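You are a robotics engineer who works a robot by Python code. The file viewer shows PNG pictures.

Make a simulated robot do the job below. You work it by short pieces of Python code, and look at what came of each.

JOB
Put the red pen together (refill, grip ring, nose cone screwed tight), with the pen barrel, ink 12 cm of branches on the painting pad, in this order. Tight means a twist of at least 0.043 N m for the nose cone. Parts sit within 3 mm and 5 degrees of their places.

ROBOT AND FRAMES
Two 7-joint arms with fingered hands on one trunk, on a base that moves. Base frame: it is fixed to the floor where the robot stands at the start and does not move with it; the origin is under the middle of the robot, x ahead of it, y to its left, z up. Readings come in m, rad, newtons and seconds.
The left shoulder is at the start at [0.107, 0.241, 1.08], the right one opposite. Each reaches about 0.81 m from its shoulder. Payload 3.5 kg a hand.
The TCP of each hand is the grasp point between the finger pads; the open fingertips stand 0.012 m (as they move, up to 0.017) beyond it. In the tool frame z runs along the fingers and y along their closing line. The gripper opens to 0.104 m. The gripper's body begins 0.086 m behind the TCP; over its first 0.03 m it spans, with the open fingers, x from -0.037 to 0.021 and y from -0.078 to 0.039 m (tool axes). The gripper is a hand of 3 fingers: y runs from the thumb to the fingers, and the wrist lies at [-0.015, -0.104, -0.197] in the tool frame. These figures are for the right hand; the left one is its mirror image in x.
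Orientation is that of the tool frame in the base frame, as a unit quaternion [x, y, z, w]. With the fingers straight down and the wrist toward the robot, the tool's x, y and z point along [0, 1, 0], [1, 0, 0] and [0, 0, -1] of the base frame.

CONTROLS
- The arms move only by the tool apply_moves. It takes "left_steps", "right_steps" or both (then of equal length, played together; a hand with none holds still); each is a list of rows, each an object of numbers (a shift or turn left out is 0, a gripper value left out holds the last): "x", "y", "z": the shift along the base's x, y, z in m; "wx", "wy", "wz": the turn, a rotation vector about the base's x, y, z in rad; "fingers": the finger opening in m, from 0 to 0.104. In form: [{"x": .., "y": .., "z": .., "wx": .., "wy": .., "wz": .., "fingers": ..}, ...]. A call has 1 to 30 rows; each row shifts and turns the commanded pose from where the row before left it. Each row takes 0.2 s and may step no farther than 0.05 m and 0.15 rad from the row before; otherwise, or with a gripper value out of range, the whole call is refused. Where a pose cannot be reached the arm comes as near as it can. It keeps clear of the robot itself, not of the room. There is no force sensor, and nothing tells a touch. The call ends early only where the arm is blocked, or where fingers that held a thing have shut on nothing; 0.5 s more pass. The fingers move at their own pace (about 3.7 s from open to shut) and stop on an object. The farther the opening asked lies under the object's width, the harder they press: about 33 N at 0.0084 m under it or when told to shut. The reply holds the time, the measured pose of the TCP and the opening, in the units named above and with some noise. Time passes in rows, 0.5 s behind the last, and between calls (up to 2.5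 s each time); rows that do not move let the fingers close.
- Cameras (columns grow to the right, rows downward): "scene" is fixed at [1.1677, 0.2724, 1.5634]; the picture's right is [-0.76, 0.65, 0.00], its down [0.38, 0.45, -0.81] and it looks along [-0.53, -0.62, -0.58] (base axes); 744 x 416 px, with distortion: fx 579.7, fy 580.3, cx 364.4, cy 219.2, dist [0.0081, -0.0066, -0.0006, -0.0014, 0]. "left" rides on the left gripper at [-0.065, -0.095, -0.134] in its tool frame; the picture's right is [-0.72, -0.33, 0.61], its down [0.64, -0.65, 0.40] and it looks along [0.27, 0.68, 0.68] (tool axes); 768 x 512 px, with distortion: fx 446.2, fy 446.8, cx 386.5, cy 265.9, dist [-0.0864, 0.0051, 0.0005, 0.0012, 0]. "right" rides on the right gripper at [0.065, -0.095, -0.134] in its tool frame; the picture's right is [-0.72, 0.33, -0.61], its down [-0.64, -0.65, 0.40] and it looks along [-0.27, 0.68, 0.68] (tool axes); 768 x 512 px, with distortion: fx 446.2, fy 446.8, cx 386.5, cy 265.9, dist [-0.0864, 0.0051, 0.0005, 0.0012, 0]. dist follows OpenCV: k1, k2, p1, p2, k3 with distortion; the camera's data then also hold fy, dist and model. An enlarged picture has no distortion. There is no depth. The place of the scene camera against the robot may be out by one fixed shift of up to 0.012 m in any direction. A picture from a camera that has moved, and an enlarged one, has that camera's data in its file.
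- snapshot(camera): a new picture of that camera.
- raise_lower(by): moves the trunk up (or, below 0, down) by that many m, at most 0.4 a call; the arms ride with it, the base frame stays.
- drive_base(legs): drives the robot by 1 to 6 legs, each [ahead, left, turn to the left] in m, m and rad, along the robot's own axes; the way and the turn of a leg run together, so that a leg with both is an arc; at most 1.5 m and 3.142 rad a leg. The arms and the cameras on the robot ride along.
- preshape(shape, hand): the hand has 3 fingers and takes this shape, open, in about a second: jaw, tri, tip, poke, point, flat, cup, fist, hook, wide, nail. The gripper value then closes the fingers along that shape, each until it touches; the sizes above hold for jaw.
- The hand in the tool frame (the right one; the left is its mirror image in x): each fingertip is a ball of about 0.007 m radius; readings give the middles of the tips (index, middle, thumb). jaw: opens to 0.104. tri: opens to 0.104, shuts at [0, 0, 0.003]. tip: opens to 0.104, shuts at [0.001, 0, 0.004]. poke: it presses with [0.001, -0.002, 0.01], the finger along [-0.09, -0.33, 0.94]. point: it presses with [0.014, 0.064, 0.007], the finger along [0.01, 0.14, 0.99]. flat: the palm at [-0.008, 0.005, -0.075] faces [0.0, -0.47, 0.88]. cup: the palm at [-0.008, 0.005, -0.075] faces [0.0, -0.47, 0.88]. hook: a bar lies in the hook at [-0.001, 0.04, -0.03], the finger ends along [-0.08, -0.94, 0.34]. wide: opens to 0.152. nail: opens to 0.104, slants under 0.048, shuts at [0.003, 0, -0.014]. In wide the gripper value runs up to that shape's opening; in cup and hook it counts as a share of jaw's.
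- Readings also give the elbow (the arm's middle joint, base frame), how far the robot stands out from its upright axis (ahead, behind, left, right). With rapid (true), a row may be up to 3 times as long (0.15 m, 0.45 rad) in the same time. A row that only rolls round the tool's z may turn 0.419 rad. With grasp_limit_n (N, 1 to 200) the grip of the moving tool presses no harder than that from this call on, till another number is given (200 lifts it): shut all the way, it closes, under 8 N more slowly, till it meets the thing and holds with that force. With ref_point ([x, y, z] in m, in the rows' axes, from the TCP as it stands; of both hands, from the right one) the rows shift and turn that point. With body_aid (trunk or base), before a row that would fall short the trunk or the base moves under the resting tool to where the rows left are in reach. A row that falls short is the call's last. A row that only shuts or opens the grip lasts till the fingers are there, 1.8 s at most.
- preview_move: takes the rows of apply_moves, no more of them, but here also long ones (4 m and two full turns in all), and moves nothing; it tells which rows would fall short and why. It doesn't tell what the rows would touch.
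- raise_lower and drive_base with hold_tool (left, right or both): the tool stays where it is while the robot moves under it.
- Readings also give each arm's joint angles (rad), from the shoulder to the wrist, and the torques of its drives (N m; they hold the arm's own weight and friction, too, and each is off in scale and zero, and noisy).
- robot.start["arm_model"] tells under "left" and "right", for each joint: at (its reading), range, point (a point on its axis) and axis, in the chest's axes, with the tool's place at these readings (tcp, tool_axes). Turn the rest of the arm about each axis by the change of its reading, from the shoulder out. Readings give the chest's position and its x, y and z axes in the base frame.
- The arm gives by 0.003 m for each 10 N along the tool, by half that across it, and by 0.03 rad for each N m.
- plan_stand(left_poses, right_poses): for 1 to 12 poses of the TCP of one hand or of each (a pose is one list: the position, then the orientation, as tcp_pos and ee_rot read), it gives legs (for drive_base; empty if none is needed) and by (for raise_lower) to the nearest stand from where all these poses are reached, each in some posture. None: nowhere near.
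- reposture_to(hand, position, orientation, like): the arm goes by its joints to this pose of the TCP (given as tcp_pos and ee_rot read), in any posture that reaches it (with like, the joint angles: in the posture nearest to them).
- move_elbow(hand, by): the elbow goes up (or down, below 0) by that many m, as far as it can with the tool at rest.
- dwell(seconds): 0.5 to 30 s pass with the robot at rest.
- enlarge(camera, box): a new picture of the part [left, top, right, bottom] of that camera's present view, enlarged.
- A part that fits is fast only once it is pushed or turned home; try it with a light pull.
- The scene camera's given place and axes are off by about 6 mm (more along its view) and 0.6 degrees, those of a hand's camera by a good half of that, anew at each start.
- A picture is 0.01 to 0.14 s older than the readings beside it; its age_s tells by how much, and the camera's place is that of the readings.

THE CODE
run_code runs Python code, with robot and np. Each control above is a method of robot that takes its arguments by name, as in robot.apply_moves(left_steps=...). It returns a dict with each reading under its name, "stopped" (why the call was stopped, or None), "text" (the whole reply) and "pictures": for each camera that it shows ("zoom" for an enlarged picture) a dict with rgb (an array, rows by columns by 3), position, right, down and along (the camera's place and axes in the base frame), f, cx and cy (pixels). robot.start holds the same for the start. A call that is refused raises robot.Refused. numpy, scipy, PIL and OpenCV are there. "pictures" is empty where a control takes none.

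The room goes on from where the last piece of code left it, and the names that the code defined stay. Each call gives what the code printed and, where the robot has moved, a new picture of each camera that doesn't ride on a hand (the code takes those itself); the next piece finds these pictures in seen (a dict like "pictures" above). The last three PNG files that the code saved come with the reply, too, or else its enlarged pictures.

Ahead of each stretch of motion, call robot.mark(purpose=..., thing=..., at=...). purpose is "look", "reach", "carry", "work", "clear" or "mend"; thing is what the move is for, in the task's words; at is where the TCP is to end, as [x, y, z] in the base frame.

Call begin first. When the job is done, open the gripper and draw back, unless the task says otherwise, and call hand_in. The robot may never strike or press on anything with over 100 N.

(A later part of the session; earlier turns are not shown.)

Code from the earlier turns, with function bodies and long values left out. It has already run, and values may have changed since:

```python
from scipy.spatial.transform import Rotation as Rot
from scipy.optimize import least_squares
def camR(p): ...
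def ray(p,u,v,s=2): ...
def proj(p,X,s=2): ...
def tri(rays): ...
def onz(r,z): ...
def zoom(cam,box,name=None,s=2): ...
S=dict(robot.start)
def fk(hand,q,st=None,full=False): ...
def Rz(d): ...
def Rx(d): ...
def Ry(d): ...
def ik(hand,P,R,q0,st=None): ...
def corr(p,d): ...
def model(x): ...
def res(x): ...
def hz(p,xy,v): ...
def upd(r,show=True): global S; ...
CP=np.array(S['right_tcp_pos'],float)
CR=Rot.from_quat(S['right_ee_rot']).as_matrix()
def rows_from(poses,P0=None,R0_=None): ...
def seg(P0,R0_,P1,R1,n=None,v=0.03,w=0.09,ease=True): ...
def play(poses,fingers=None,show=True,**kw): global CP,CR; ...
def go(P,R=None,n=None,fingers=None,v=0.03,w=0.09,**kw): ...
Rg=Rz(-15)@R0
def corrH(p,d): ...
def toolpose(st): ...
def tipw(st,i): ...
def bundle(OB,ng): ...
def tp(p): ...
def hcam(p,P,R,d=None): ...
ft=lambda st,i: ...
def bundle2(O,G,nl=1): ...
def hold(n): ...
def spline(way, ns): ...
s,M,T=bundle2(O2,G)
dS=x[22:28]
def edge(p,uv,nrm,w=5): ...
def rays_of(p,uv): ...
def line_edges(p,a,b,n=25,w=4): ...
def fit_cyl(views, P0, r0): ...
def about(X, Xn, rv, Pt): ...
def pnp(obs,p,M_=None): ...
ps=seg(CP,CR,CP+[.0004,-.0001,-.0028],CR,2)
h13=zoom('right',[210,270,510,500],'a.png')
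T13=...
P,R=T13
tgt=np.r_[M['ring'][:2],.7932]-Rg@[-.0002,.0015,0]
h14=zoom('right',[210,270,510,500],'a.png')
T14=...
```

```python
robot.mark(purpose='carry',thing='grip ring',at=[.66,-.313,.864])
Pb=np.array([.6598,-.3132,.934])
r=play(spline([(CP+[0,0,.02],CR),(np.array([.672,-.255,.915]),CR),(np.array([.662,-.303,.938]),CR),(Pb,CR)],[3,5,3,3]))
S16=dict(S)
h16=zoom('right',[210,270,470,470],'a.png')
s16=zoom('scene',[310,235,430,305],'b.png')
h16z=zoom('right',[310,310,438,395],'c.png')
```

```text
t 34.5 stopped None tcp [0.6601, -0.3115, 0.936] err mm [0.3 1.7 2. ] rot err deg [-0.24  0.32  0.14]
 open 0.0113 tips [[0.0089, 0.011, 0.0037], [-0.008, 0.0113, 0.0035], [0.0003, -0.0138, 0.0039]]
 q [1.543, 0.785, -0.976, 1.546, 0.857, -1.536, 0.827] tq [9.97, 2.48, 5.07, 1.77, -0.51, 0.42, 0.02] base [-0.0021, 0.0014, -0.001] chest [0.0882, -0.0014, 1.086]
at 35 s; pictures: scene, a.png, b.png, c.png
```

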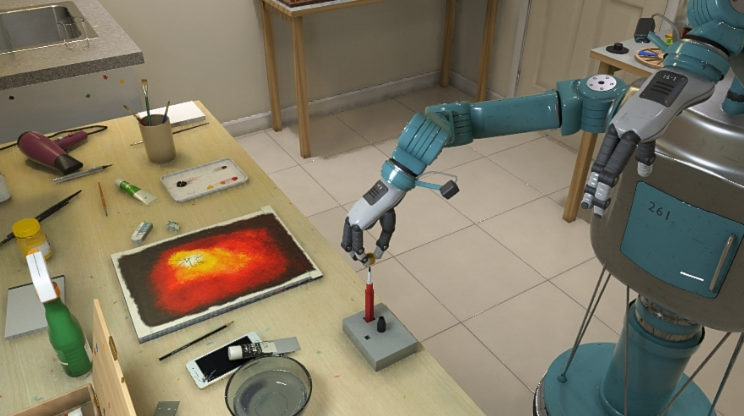

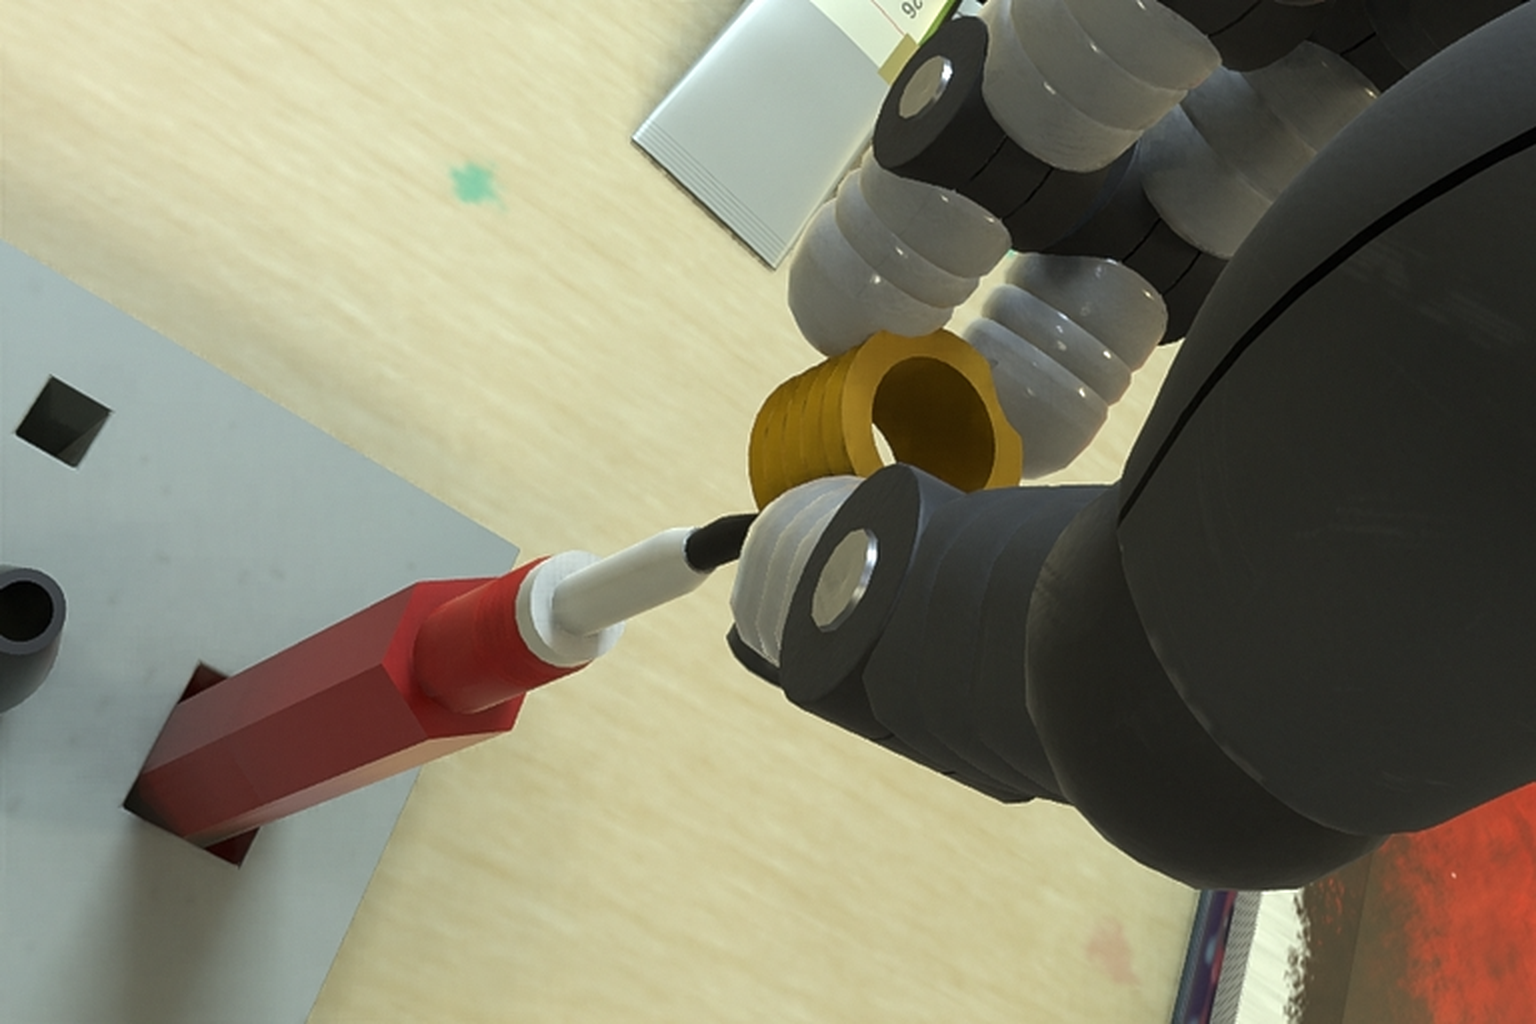

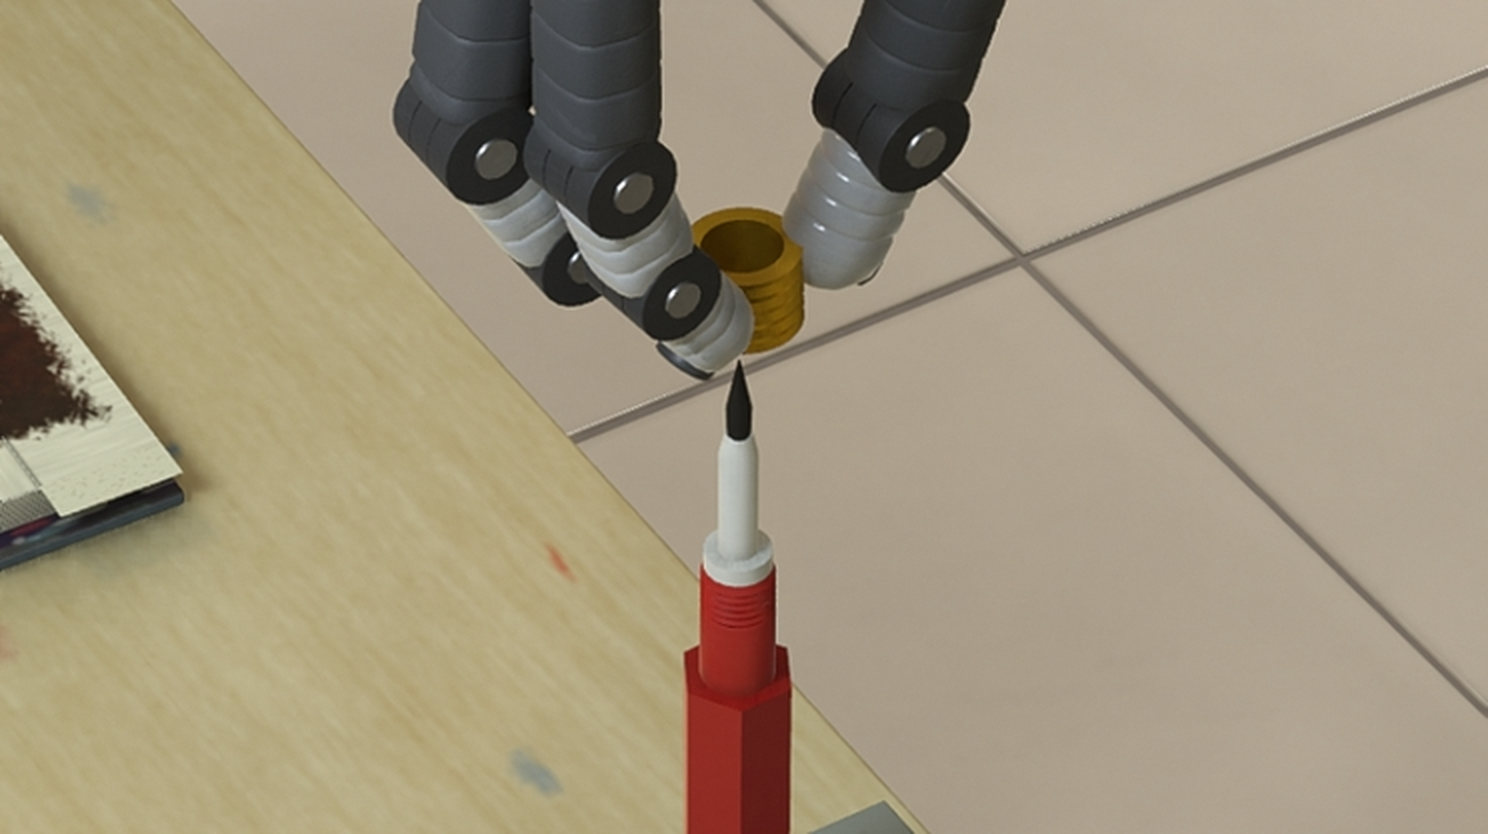

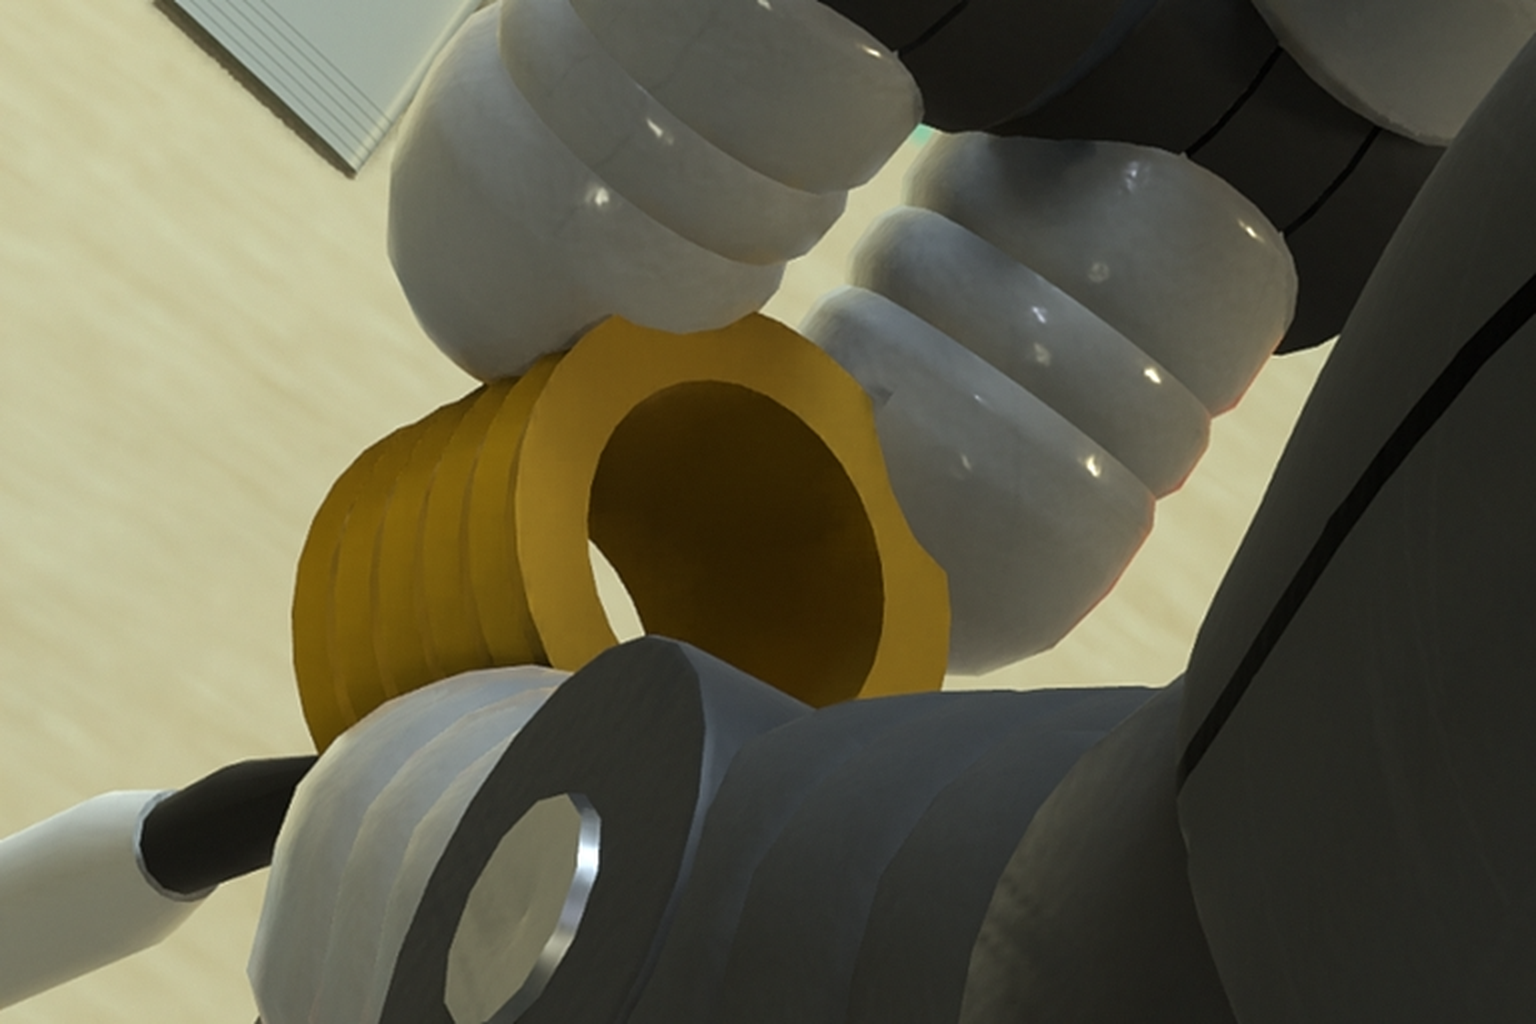

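```python
def basis(d):
    d=d/np.linalg.norm(d);a=np.cross([0,1,0],d);a/=np.linalg.norm(a);return a,np.cross(d,a),d
def circ(X,d,h,r,th):
    a,b,d=basis(d);th=np.asarray(th)[:,None];return X+d*h+r*(np.cos(th)*a+np.sin(th)*b)
def fit_circles(views,X0,d0=(0,0),fix=False,w=2.0):
    def planept(p,uv,X,d,h):
        D=rays_of(p,uv);o=p['position'];d=d/np.linalg.norm(d);C=X+d*h
        return o+D*(((C-o)@d)/(D@d))[:,None]-C
    pts=[(p,h,r,(np.array(uv,float)+.5)/2-.5) for p,cs in views for h,r,uv in cs]
    def f(x):
        d=np.r_[x[3:5],1];return np.concatenate([np.linalg.norm(planept(p,uv,x[:3],d,h),axis=1)-r for p,h,r,uv in pts]+[(x[3:5]-d0)*(1 if fix else 1e-4)])*1000
    x=least_squares(f,np.r_[X0,d0],x_scale='jac').x
    new=[]
    for p,h,r,uv in pts:
        d=np.r_[x[3:5],1];a,b,_=basis(d);v=planept(p,uv,x[:3],d,h);th=np.arctan2(v@b,v@a);th=np.r_[th-.06,th,th+.06]
        u0=proj(p,circ(x[:3],d,h,r,th),1);t=proj(p,circ(x[:3],d,h,r,th+.01),1)-u0;t/=np.linalg.norm(t,axis=1)[:,None]
        new.append((p,h,r,edge(p,u0,np.c_[-t[:,1],t[:,0]],w)))
    x1=x;pts=new
    s=least_squares(f,x,x_scale='jac',loss='soft_l1',f_scale=.08);x=s.x
    print(' manual',x1,'refined',x,'sd mm',s.fun.std().round(3),'radii',[np.median(np.linalg.norm(planept(p,uv,x[:3],np.r_[x[3:5],1],h),axis=1)*1000).round(2) for p,h,r,uv in pts])
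    return x[:3],np.r_[x[3:5],1]
T16=pnp([('c_pm',520,549),('r_pp',51,374),('r_pm',115,411),('r_mm',76,468),('r_mp',13,431),('s_pp',199,660),('s_mp',121,806),('s_mm',241,868),('cone',22,610)],h16)
H=hcam(h16z,*T16);Sc=corr(s16,dS);H2=hcam(h16,*T16)
Xr,dr=fit_circles([(H,[(0,.006,[(588,520),(600,455),(640,402),(705,380),(780,405),(840,470),(878,555),(884,620),(870,680),(600,600)]),
 (-.013,.009,[(292,620),(300,560),(325,495),(365,450),(300,700),(312,740)]),(-.013,.006,[(600,552),(620,582),(640,622)]),
 (0,.009,[(515,510),(525,425),(528,615),(800,335),(850,375),(949,620),(946,670)])]),
 (Sc,[(0,.006,[(703,240),(720,224),(742,220),(768,226),(784,246),(770,265),(742,272)]),(0,.009,[(742,207),(710,215),(770,211),(760,284)]),(-.013,.009,[(760,352),(778,346),(792,336)])])],T16[0])
A,d,rr,e=fit_cyl([(H2,[((590,567),(660,534)),((620,622),(680,597))]),(Sc,[((718,470),(718,525)),((759,470),(759,525))])],np.array([.66,-.3137,.885]),.003);print('pen',A,d,rr,e)
print('collar',tri([ray(H2,577,604),ray(Sc,738.5,552)]))
print('ring top',Xr,'bottom',Xr-dr*.013,dr,'tool',T16[0])
```

```text
pnp d [ 0.      0.0012  0.0004 -0.0043  0.0018  0.0036] res [ 0.1 -0.4  0.8  0.2 -2.  -1.5  0.6  0.2  0.7  1.8  1.   1.3  0.5  0.4 -1.4 -1.3 -0.7 -0.7]
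 manual [ 0.6603 -0.3126  0.9352  0.014  -0.0081] refined [ 0.6603 -0.3126  0.9353  0.018  -0.0086] sd mm 0.075 radii [np.float64(6.07), np.float64(9.04), np.float64(6.01), np.float64(8.94), np.float64(6.11), np.float64(8.95), np.float64(8.95)]
pen [ 0.6598 -0.3138  0.885 ] [-0.0001 -0.0059  1.    ] [0.0028 0.003 ] 0.05367046646954434
collar (array([ 0.6599, -0.3135,  0.8749]), [0.1, 0.1])
ring top [ 0.6603 -0.3126  0.9353] bottom [ 0.6601 -0.3125  0.9223] [ 0.018  -0.0086  1.    ] tool [ 0.6598 -0.312   0.9344]
at 35 s; pictures: none, as the robot has not moved
```

```python
ring_t=T16[1].T@(Xr-T16[0]);ring_d=T16[1].T@dr
Pn,Rn=about(Xr-dr*.013,[.6598,-.3136,.8785],[-.006,-.018,0],T16[0]);print(Pn-CP)
r=go(Pn,Rn,n=7)
h17=zoom('right',[210,270,470,470],'a.png')
s17=zoom('scene',[310,245,430,315],'b.png')
h17z=zoom('right',[310,310,438,395],'c.png')
```

```text
[-0.0005 -0.0011 -0.0438]
t 36.3 stopped None tcp [0.6591, -0.3149, 0.8907] err mm [-0.2 -0.6  0.5] rot err deg [-0.3   0.18  0.2 ]
 open 0.0104 tips [[0.0089, 0.011, 0.0037], [-0.008, 0.0113, 0.0035], [0.0003, -0.0138, 0.0039]]
 q [1.44, 0.813, -0.988, 1.585, 0.794, -1.443, 0.869] tq [9.58, 3.5, 5.1, 1.79, -0.5, 0.43, 0.06] base [-0.0021, 0.0014, -0.001] chest [0.0882, -0.0014, 1.086]
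at 36 s; pictures: scene, a.png, b.png, c.png
```

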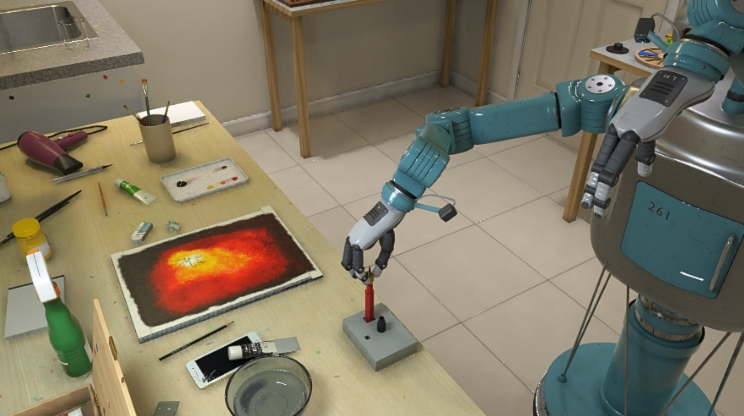

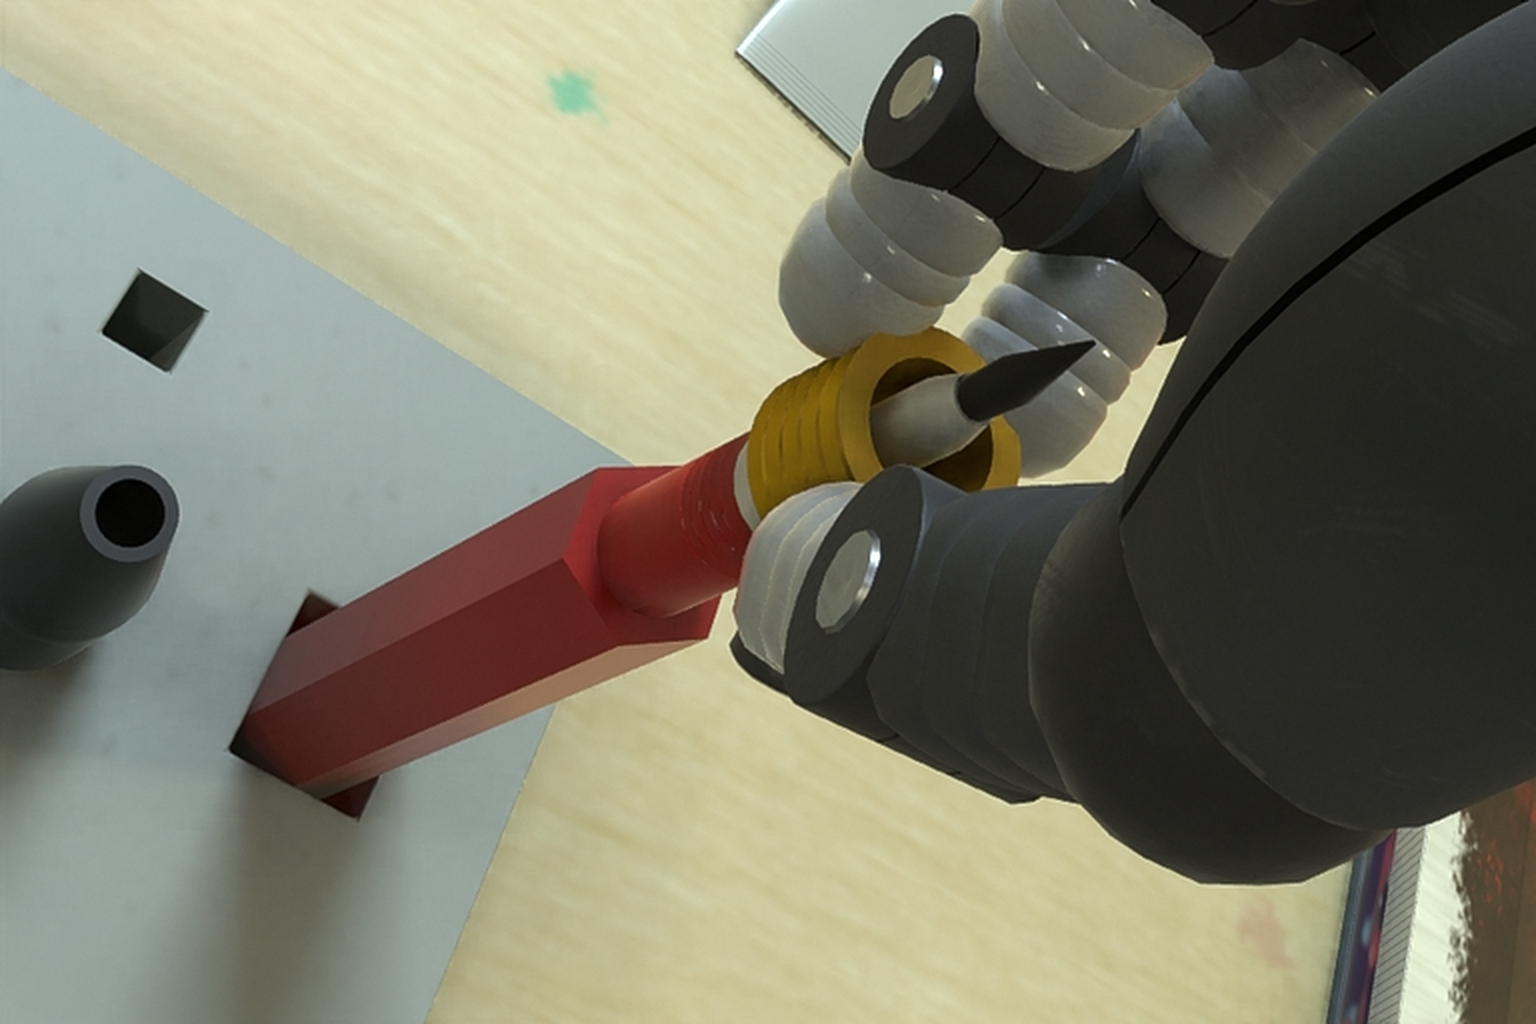

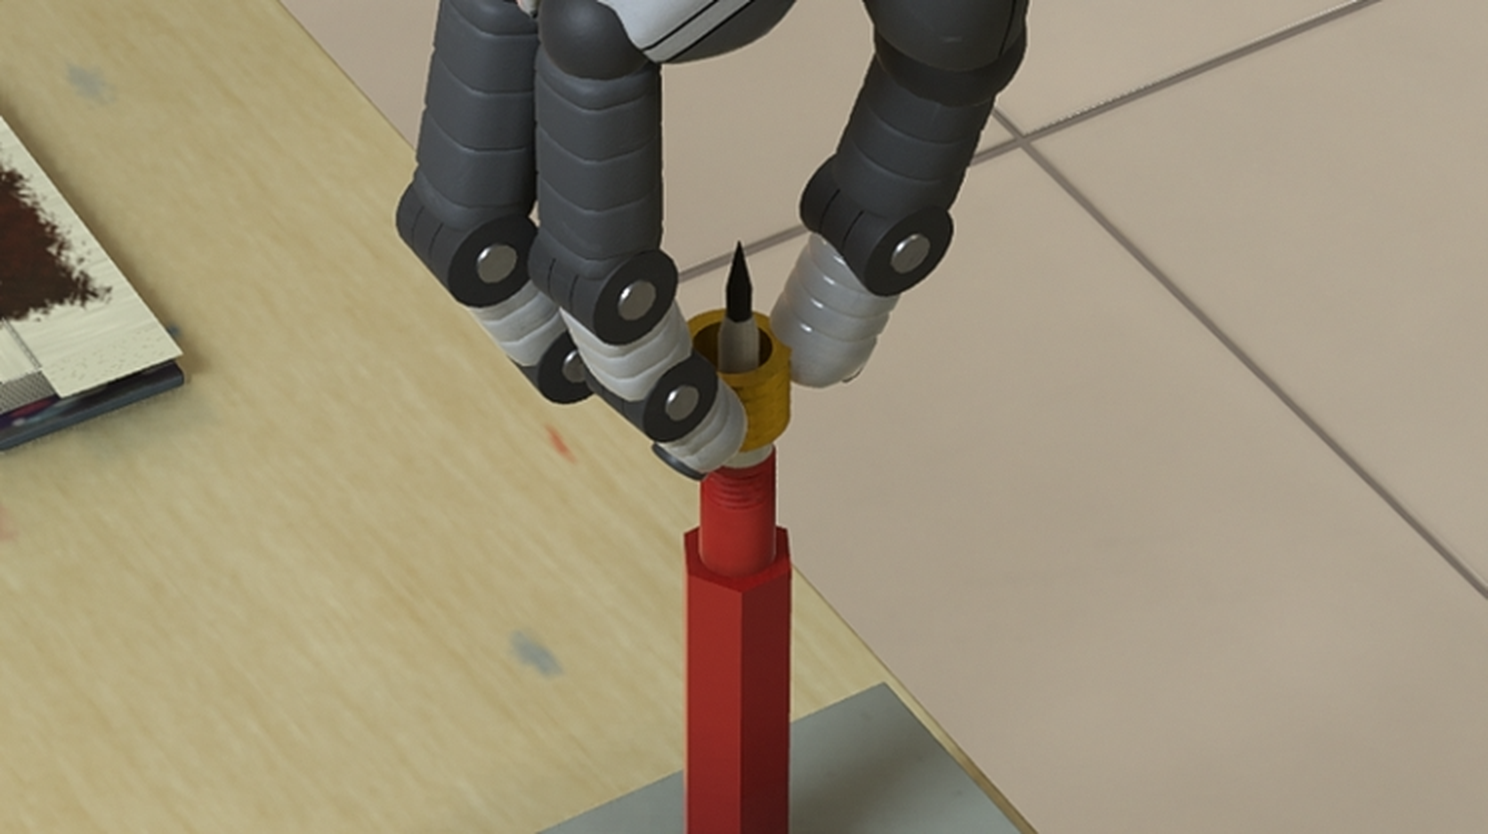

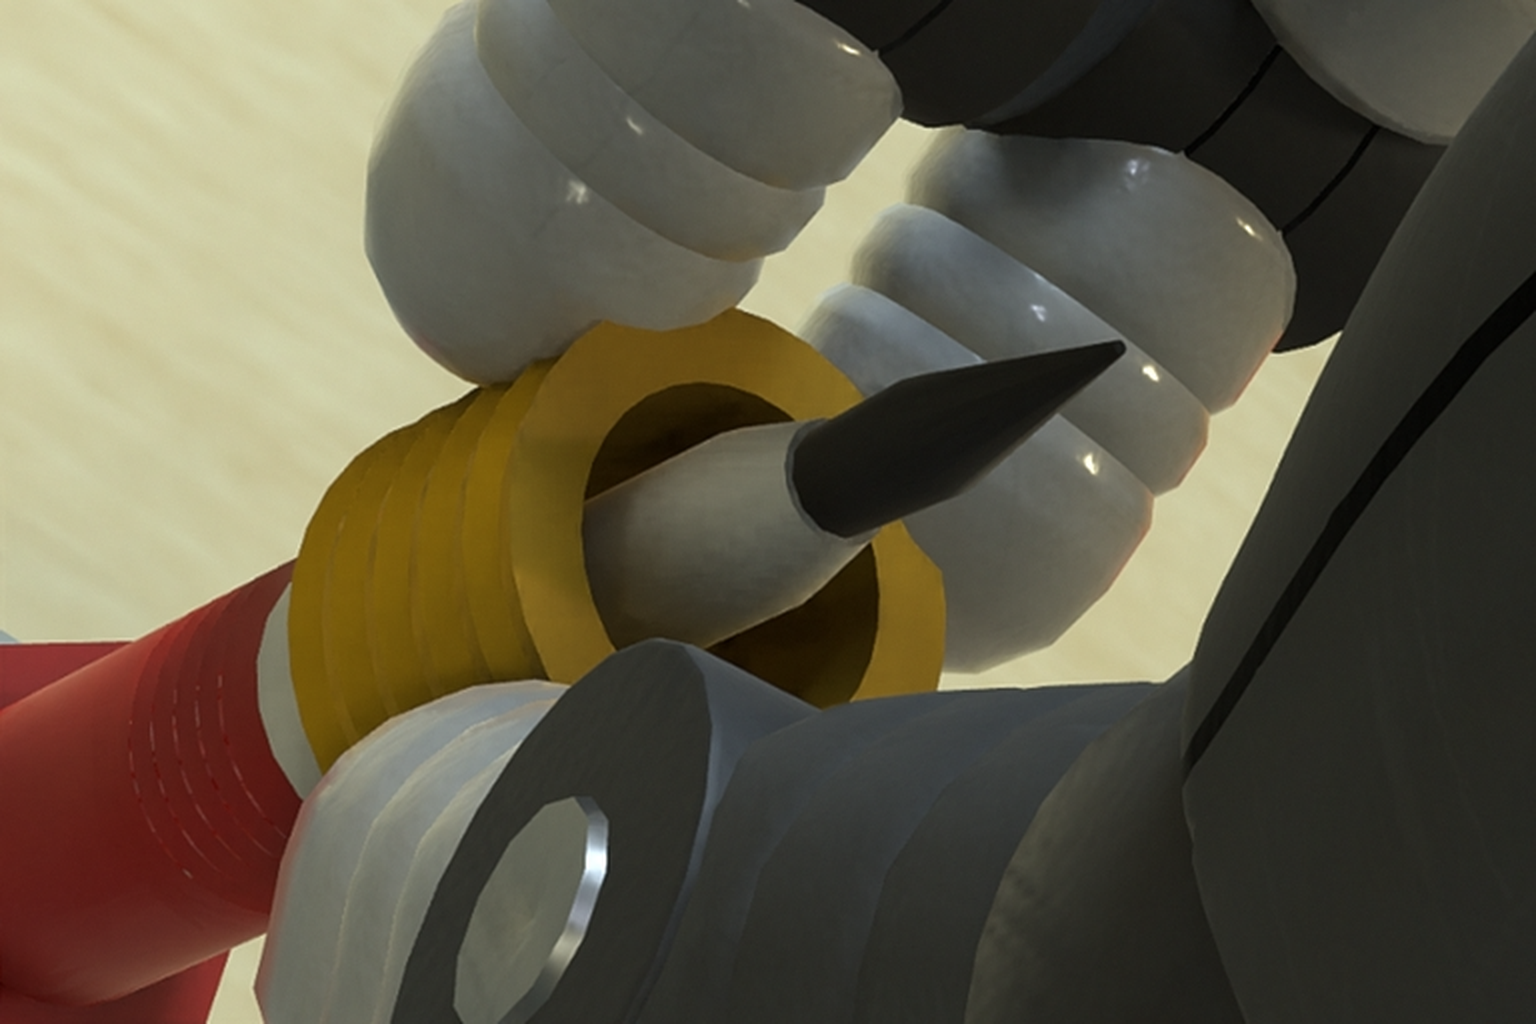

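```python
T17=pnp([('r_pp',139,266),('r_pm',211,310),('r_mm',170,375),('r_mp',99,332),('s_pp',308,587),('s_mp',226,750),('s_mm',360,823),('cone',130,513)],h17)
H=hcam(h17z,*T17);Sc=corr(s17,dS);H2=hcam(h17,*T17)
Xr,dr=fit_circles([(H,[(0,.006,[(583,520),(596,455),(636,404),(700,382),(760,398),(877,570),(879,620),(865,680),(596,605)]),
 (-.013,.009,[(289,620),(296,560),(322,495),(362,452),(297,700),(312,750)]),
 (0,.009,[(509,510),(520,425),(522,615),(790,330),(845,375),(945,620),(942,670)])]),
 (Sc,[(0,.006,[(696,338),(710,325),(772,346),(762,364),(742,372)]),(0,.009,[(705,314),(760,313),(755,383)]),(-.013,.009,[(752,450),(768,444),(782,433)])])],T17[0])
tip,e=tri([ray(H,1124,346),ray(Sc,739,240)]);print('tip',tip,e)
Xb=Xr-dr*.013;print('ring bottom',Xb,dr,'from tool',T17[0]+T17[1]@ring_t)
ax=np.array([.6599,-.3136]);c=ax-Xb[:2];print(c)
```

```text
pnp d [ 0.0005 -0.      0.0001 -0.0077  0.0032  0.0039] res [ 1.4  2.3 -2.9 -0.5 -0.3 -2.1  1.  -0.5  1.3  3.4  1.1  0.8 -1.8 -2.4 -0.2 -0.5]
 manual [ 0.66   -0.3147  0.8913 -0.0202 -0.0032] refined [ 0.6601 -0.3146  0.8913 -0.0024  0.0047] sd mm 0.152 radii [np.float64(6.06), np.float64(9.05), np.float64(8.9), np.float64(5.92), np.float64(9.08), np.float64(8.77)]
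tip [ 0.66   -0.3134  0.9129] [0.2, 0.2]
ring bottom [ 0.6601 -0.3147  0.8783] [-0.0024  0.0047  1.    ] from tool [ 0.6603 -0.3148  0.8912]
[-0.0002  0.0011]
at 36 s; pictures: none, as the robot has not moved
```

```python
p0=CP+[-.0002,.0012,-.001]
r=play(seg(CP,CR,p0,CR,2)+seg(p0,CR,p0+[0,0,-.010],CR,4))
h18=zoom('right',[210,270,470,470],'a.png')
s18=zoom('scene',[310,245,430,315],'b.png')
```

```text
t 37.9 stopped None tcp [0.6598, -0.3132, 0.8799] err mm [ 0.7 -0.1  0.7] rot err deg [-0.3   0.18  0.2 ]
 open 0.0103 tips [[0.0089, 0.011, 0.0037], [-0.008, 0.0113, 0.0035], [0.0007, -0.0134, 0.0037]]
 q [1.417, 0.813, -0.991, 1.588, 0.778, -1.426, 0.881] tq [9.59, 2.29, 5.09, 1.45, -0.49, 0.37, -0.02] base [-0.0021, 0.0014, -0.001] chest [0.0882, -0.0014, 1.086]
at 38 s; pictures: scene, a.png, b.png
```

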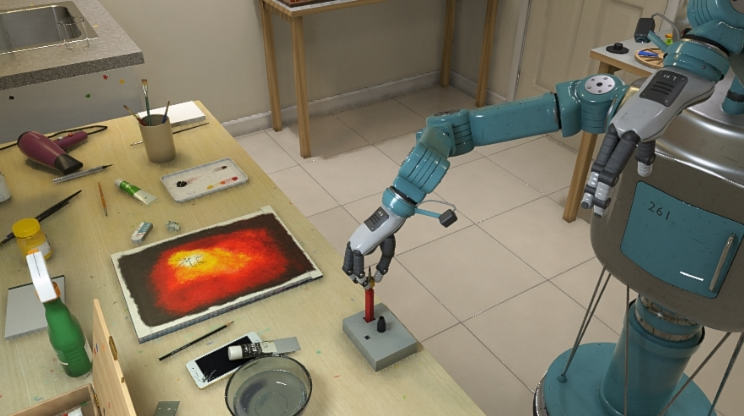

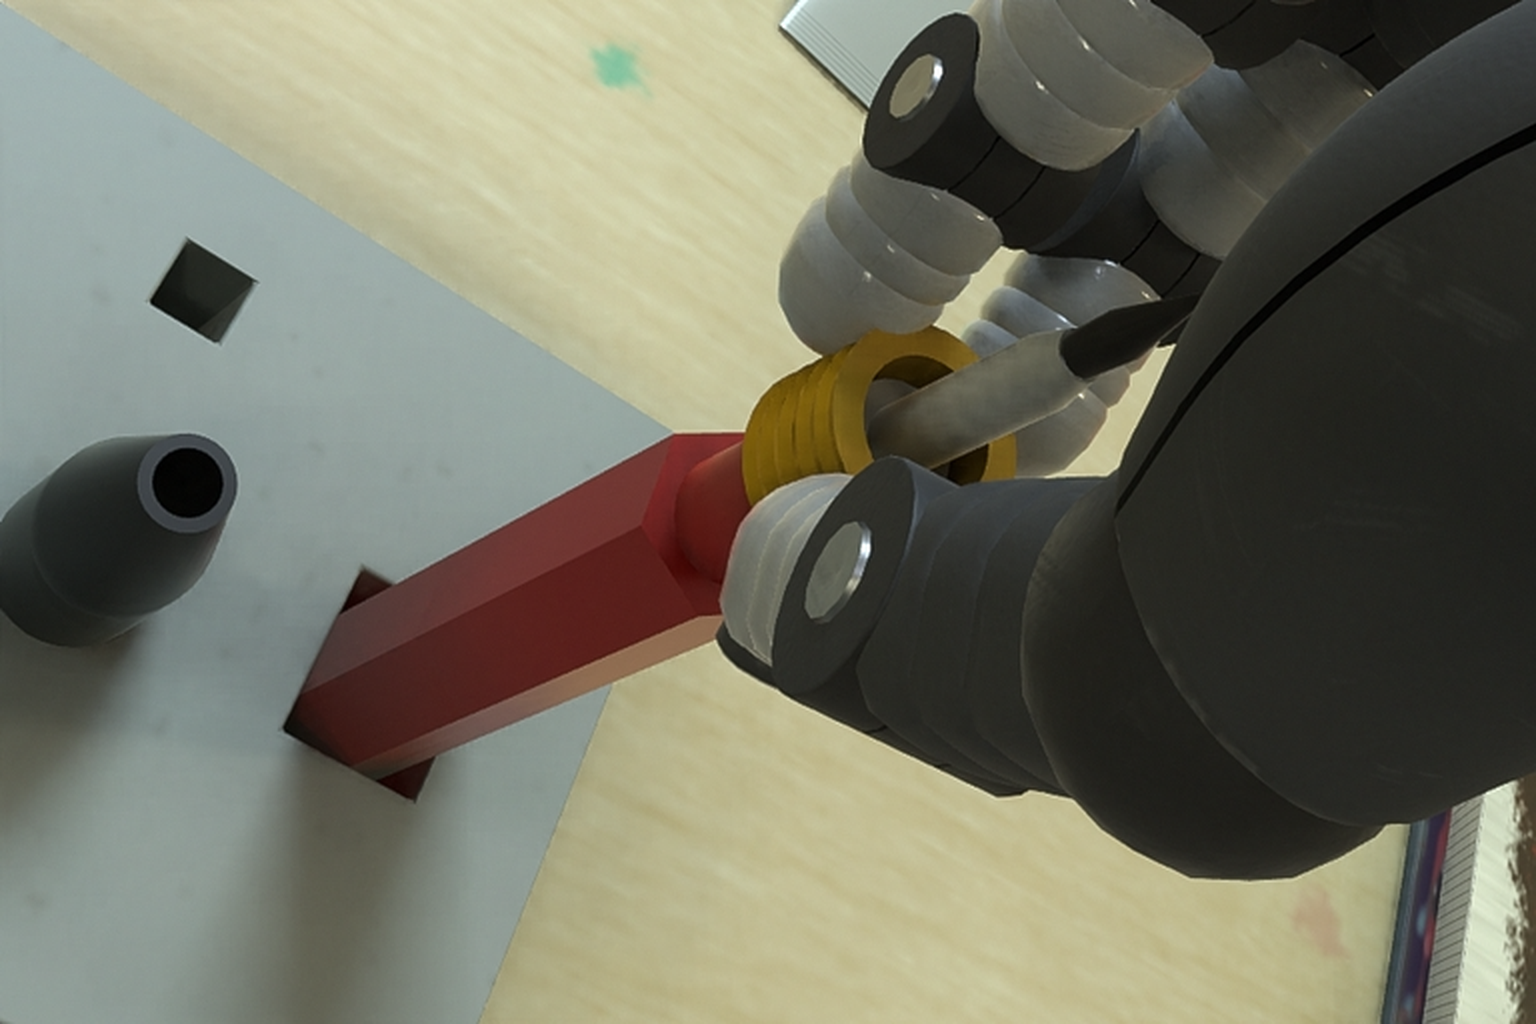

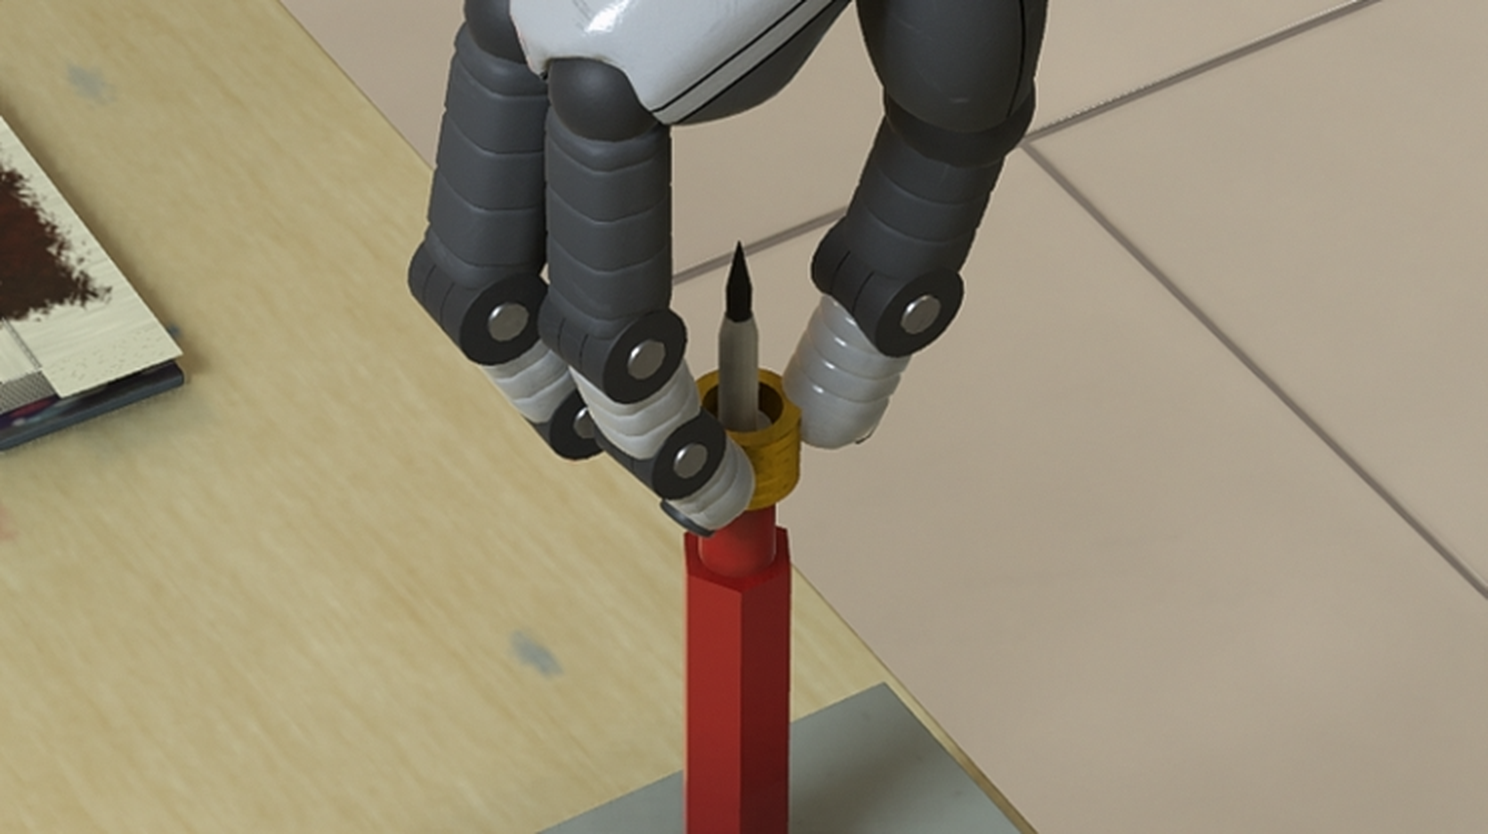

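```python
robot.mark(purpose='work',thing='grip ring',at=list(CP+[0,0,-.019]))
r=go(CP+[.0001,-.0002,-.019],n=6)
h19=zoom('right',[210,270,470,470],'a.png')
s19=zoom('scene',[310,245,430,315],'b.png')
Sc=corr(s19,dS);print(proj(Sc,[[.6599,-.3136,.8504+.013],[.6599,-.3136,.8504]]))
```

```text
t 39.3 stopped None tcp [0.6596, -0.312, 0.863] err mm [0.4 1.3 2.8] rot err deg [-0.39  0.11  0.2 ]
 open 0.0117 tips [[0.0089, 0.011, 0.0037], [-0.008, 0.0113, 0.0035], [0.0004, -0.014, 0.0024]]
 q [1.382, 0.812, -0.998, 1.581, 0.756, -1.389, 0.89] tq [8.71, 3.24, 4.56, 1.48, -0.34, 0.25, 0.06] base [-0.0021, 0.0014, -0.001] chest [0.088, -0.0013, 1.0861]
[[737.1135 489.0755]
 [736.6283 552.2897]]
at 39 s; pictures: scene, a.png, b.png
```

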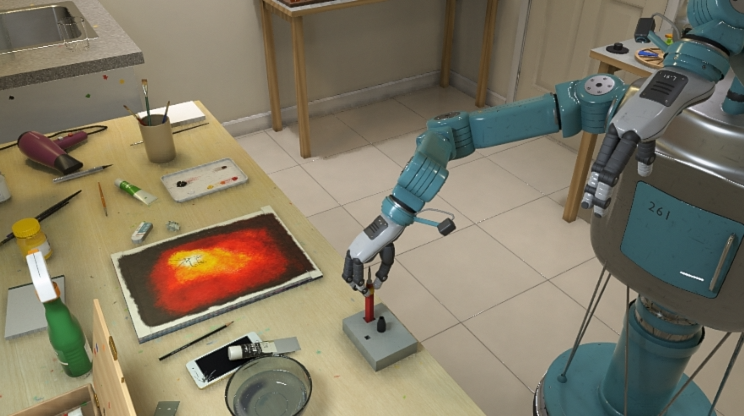

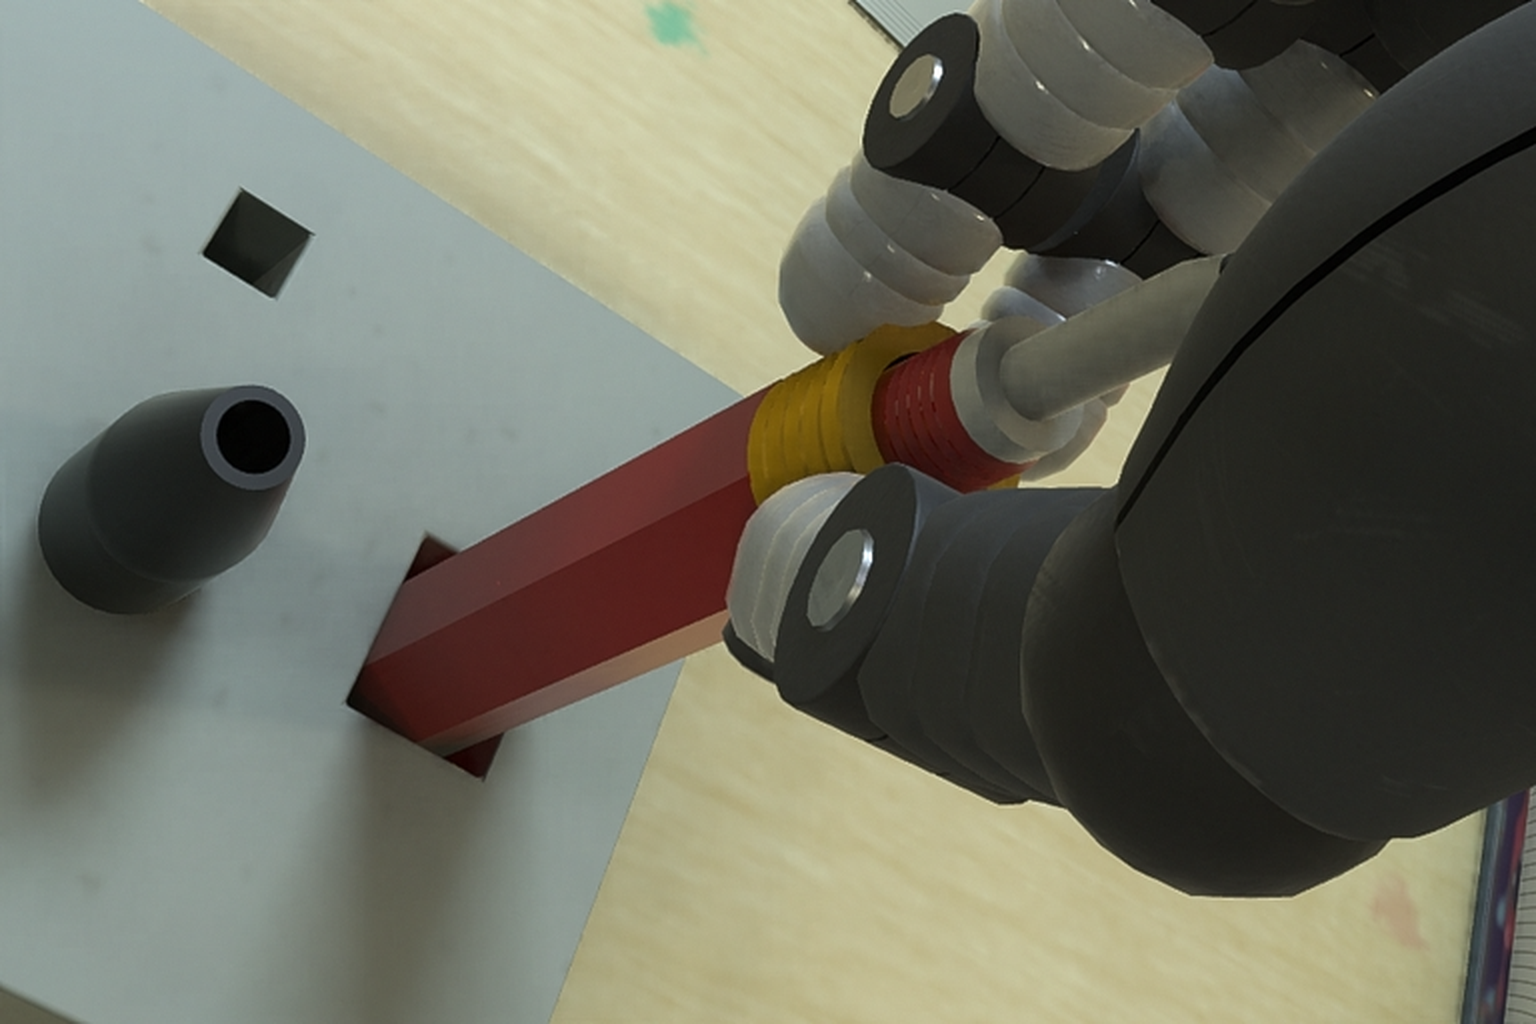

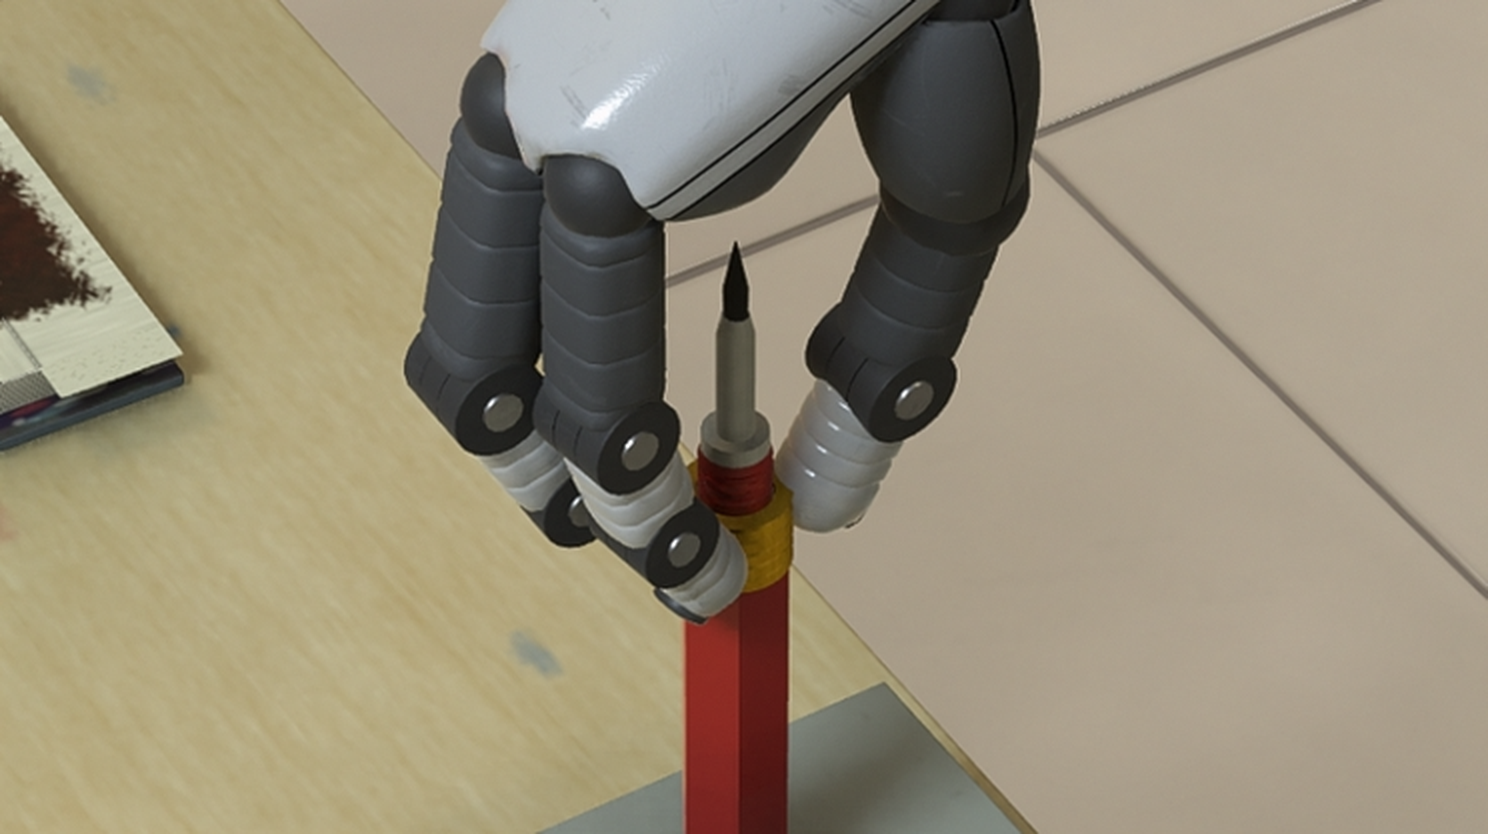

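```python
r=go(CP+[0,0,-.003],n=3)
s20=zoom('scene',[310,245,430,315],'a.png')
r=go(CP+[0,0,.008],n=4)
s21=zoom('scene',[310,245,430,315],'b.png')
```

```text
t 40.0 stopped None tcp [0.6591, -0.314, 0.8617] err mm [-0.1 -0.7  4.5] rot err deg [-0.25 -0.07  0.2 ]
 open 0.0118 tips [[0.0089, 0.011, 0.0037], [-0.0075, 0.011, 0.0029], [0.0004, -0.014, 0.0024]]
 q [1.379, 0.812, -0.998, 1.583, 0.75, -1.386, 0.894] tq [6.93, 2.47, 3.18, 1.33, 0.04, -0.12, 0.0] base [-0.0021, 0.0014, -0.001] chest [0.0876, 0.0004, 1.0854]
t 41.2 stopped None tcp [0.6588, -0.3118, 0.8655] err mm [-0.4  1.5  0.3] rot err deg [-0.14  0.16  0.2 ]
 open 0.0082 tips [[0.0089, 0.011, 0.0037], [-0.0082, 0.0116, 0.0046], [0.0003, -0.0137, 0.0026]]
 q [1.388, 0.812, -0.993, 1.585, 0.759, -1.4, 0.888] tq [10.09, 2.9, 5.44, 1.73, -0.44, 0.32, -0.03] base [-0.0021, 0.0014, -0.001] chest [0.0877, 0.0005, 1.0855]
at 41 s; pictures: scene, a.png, b.png
```

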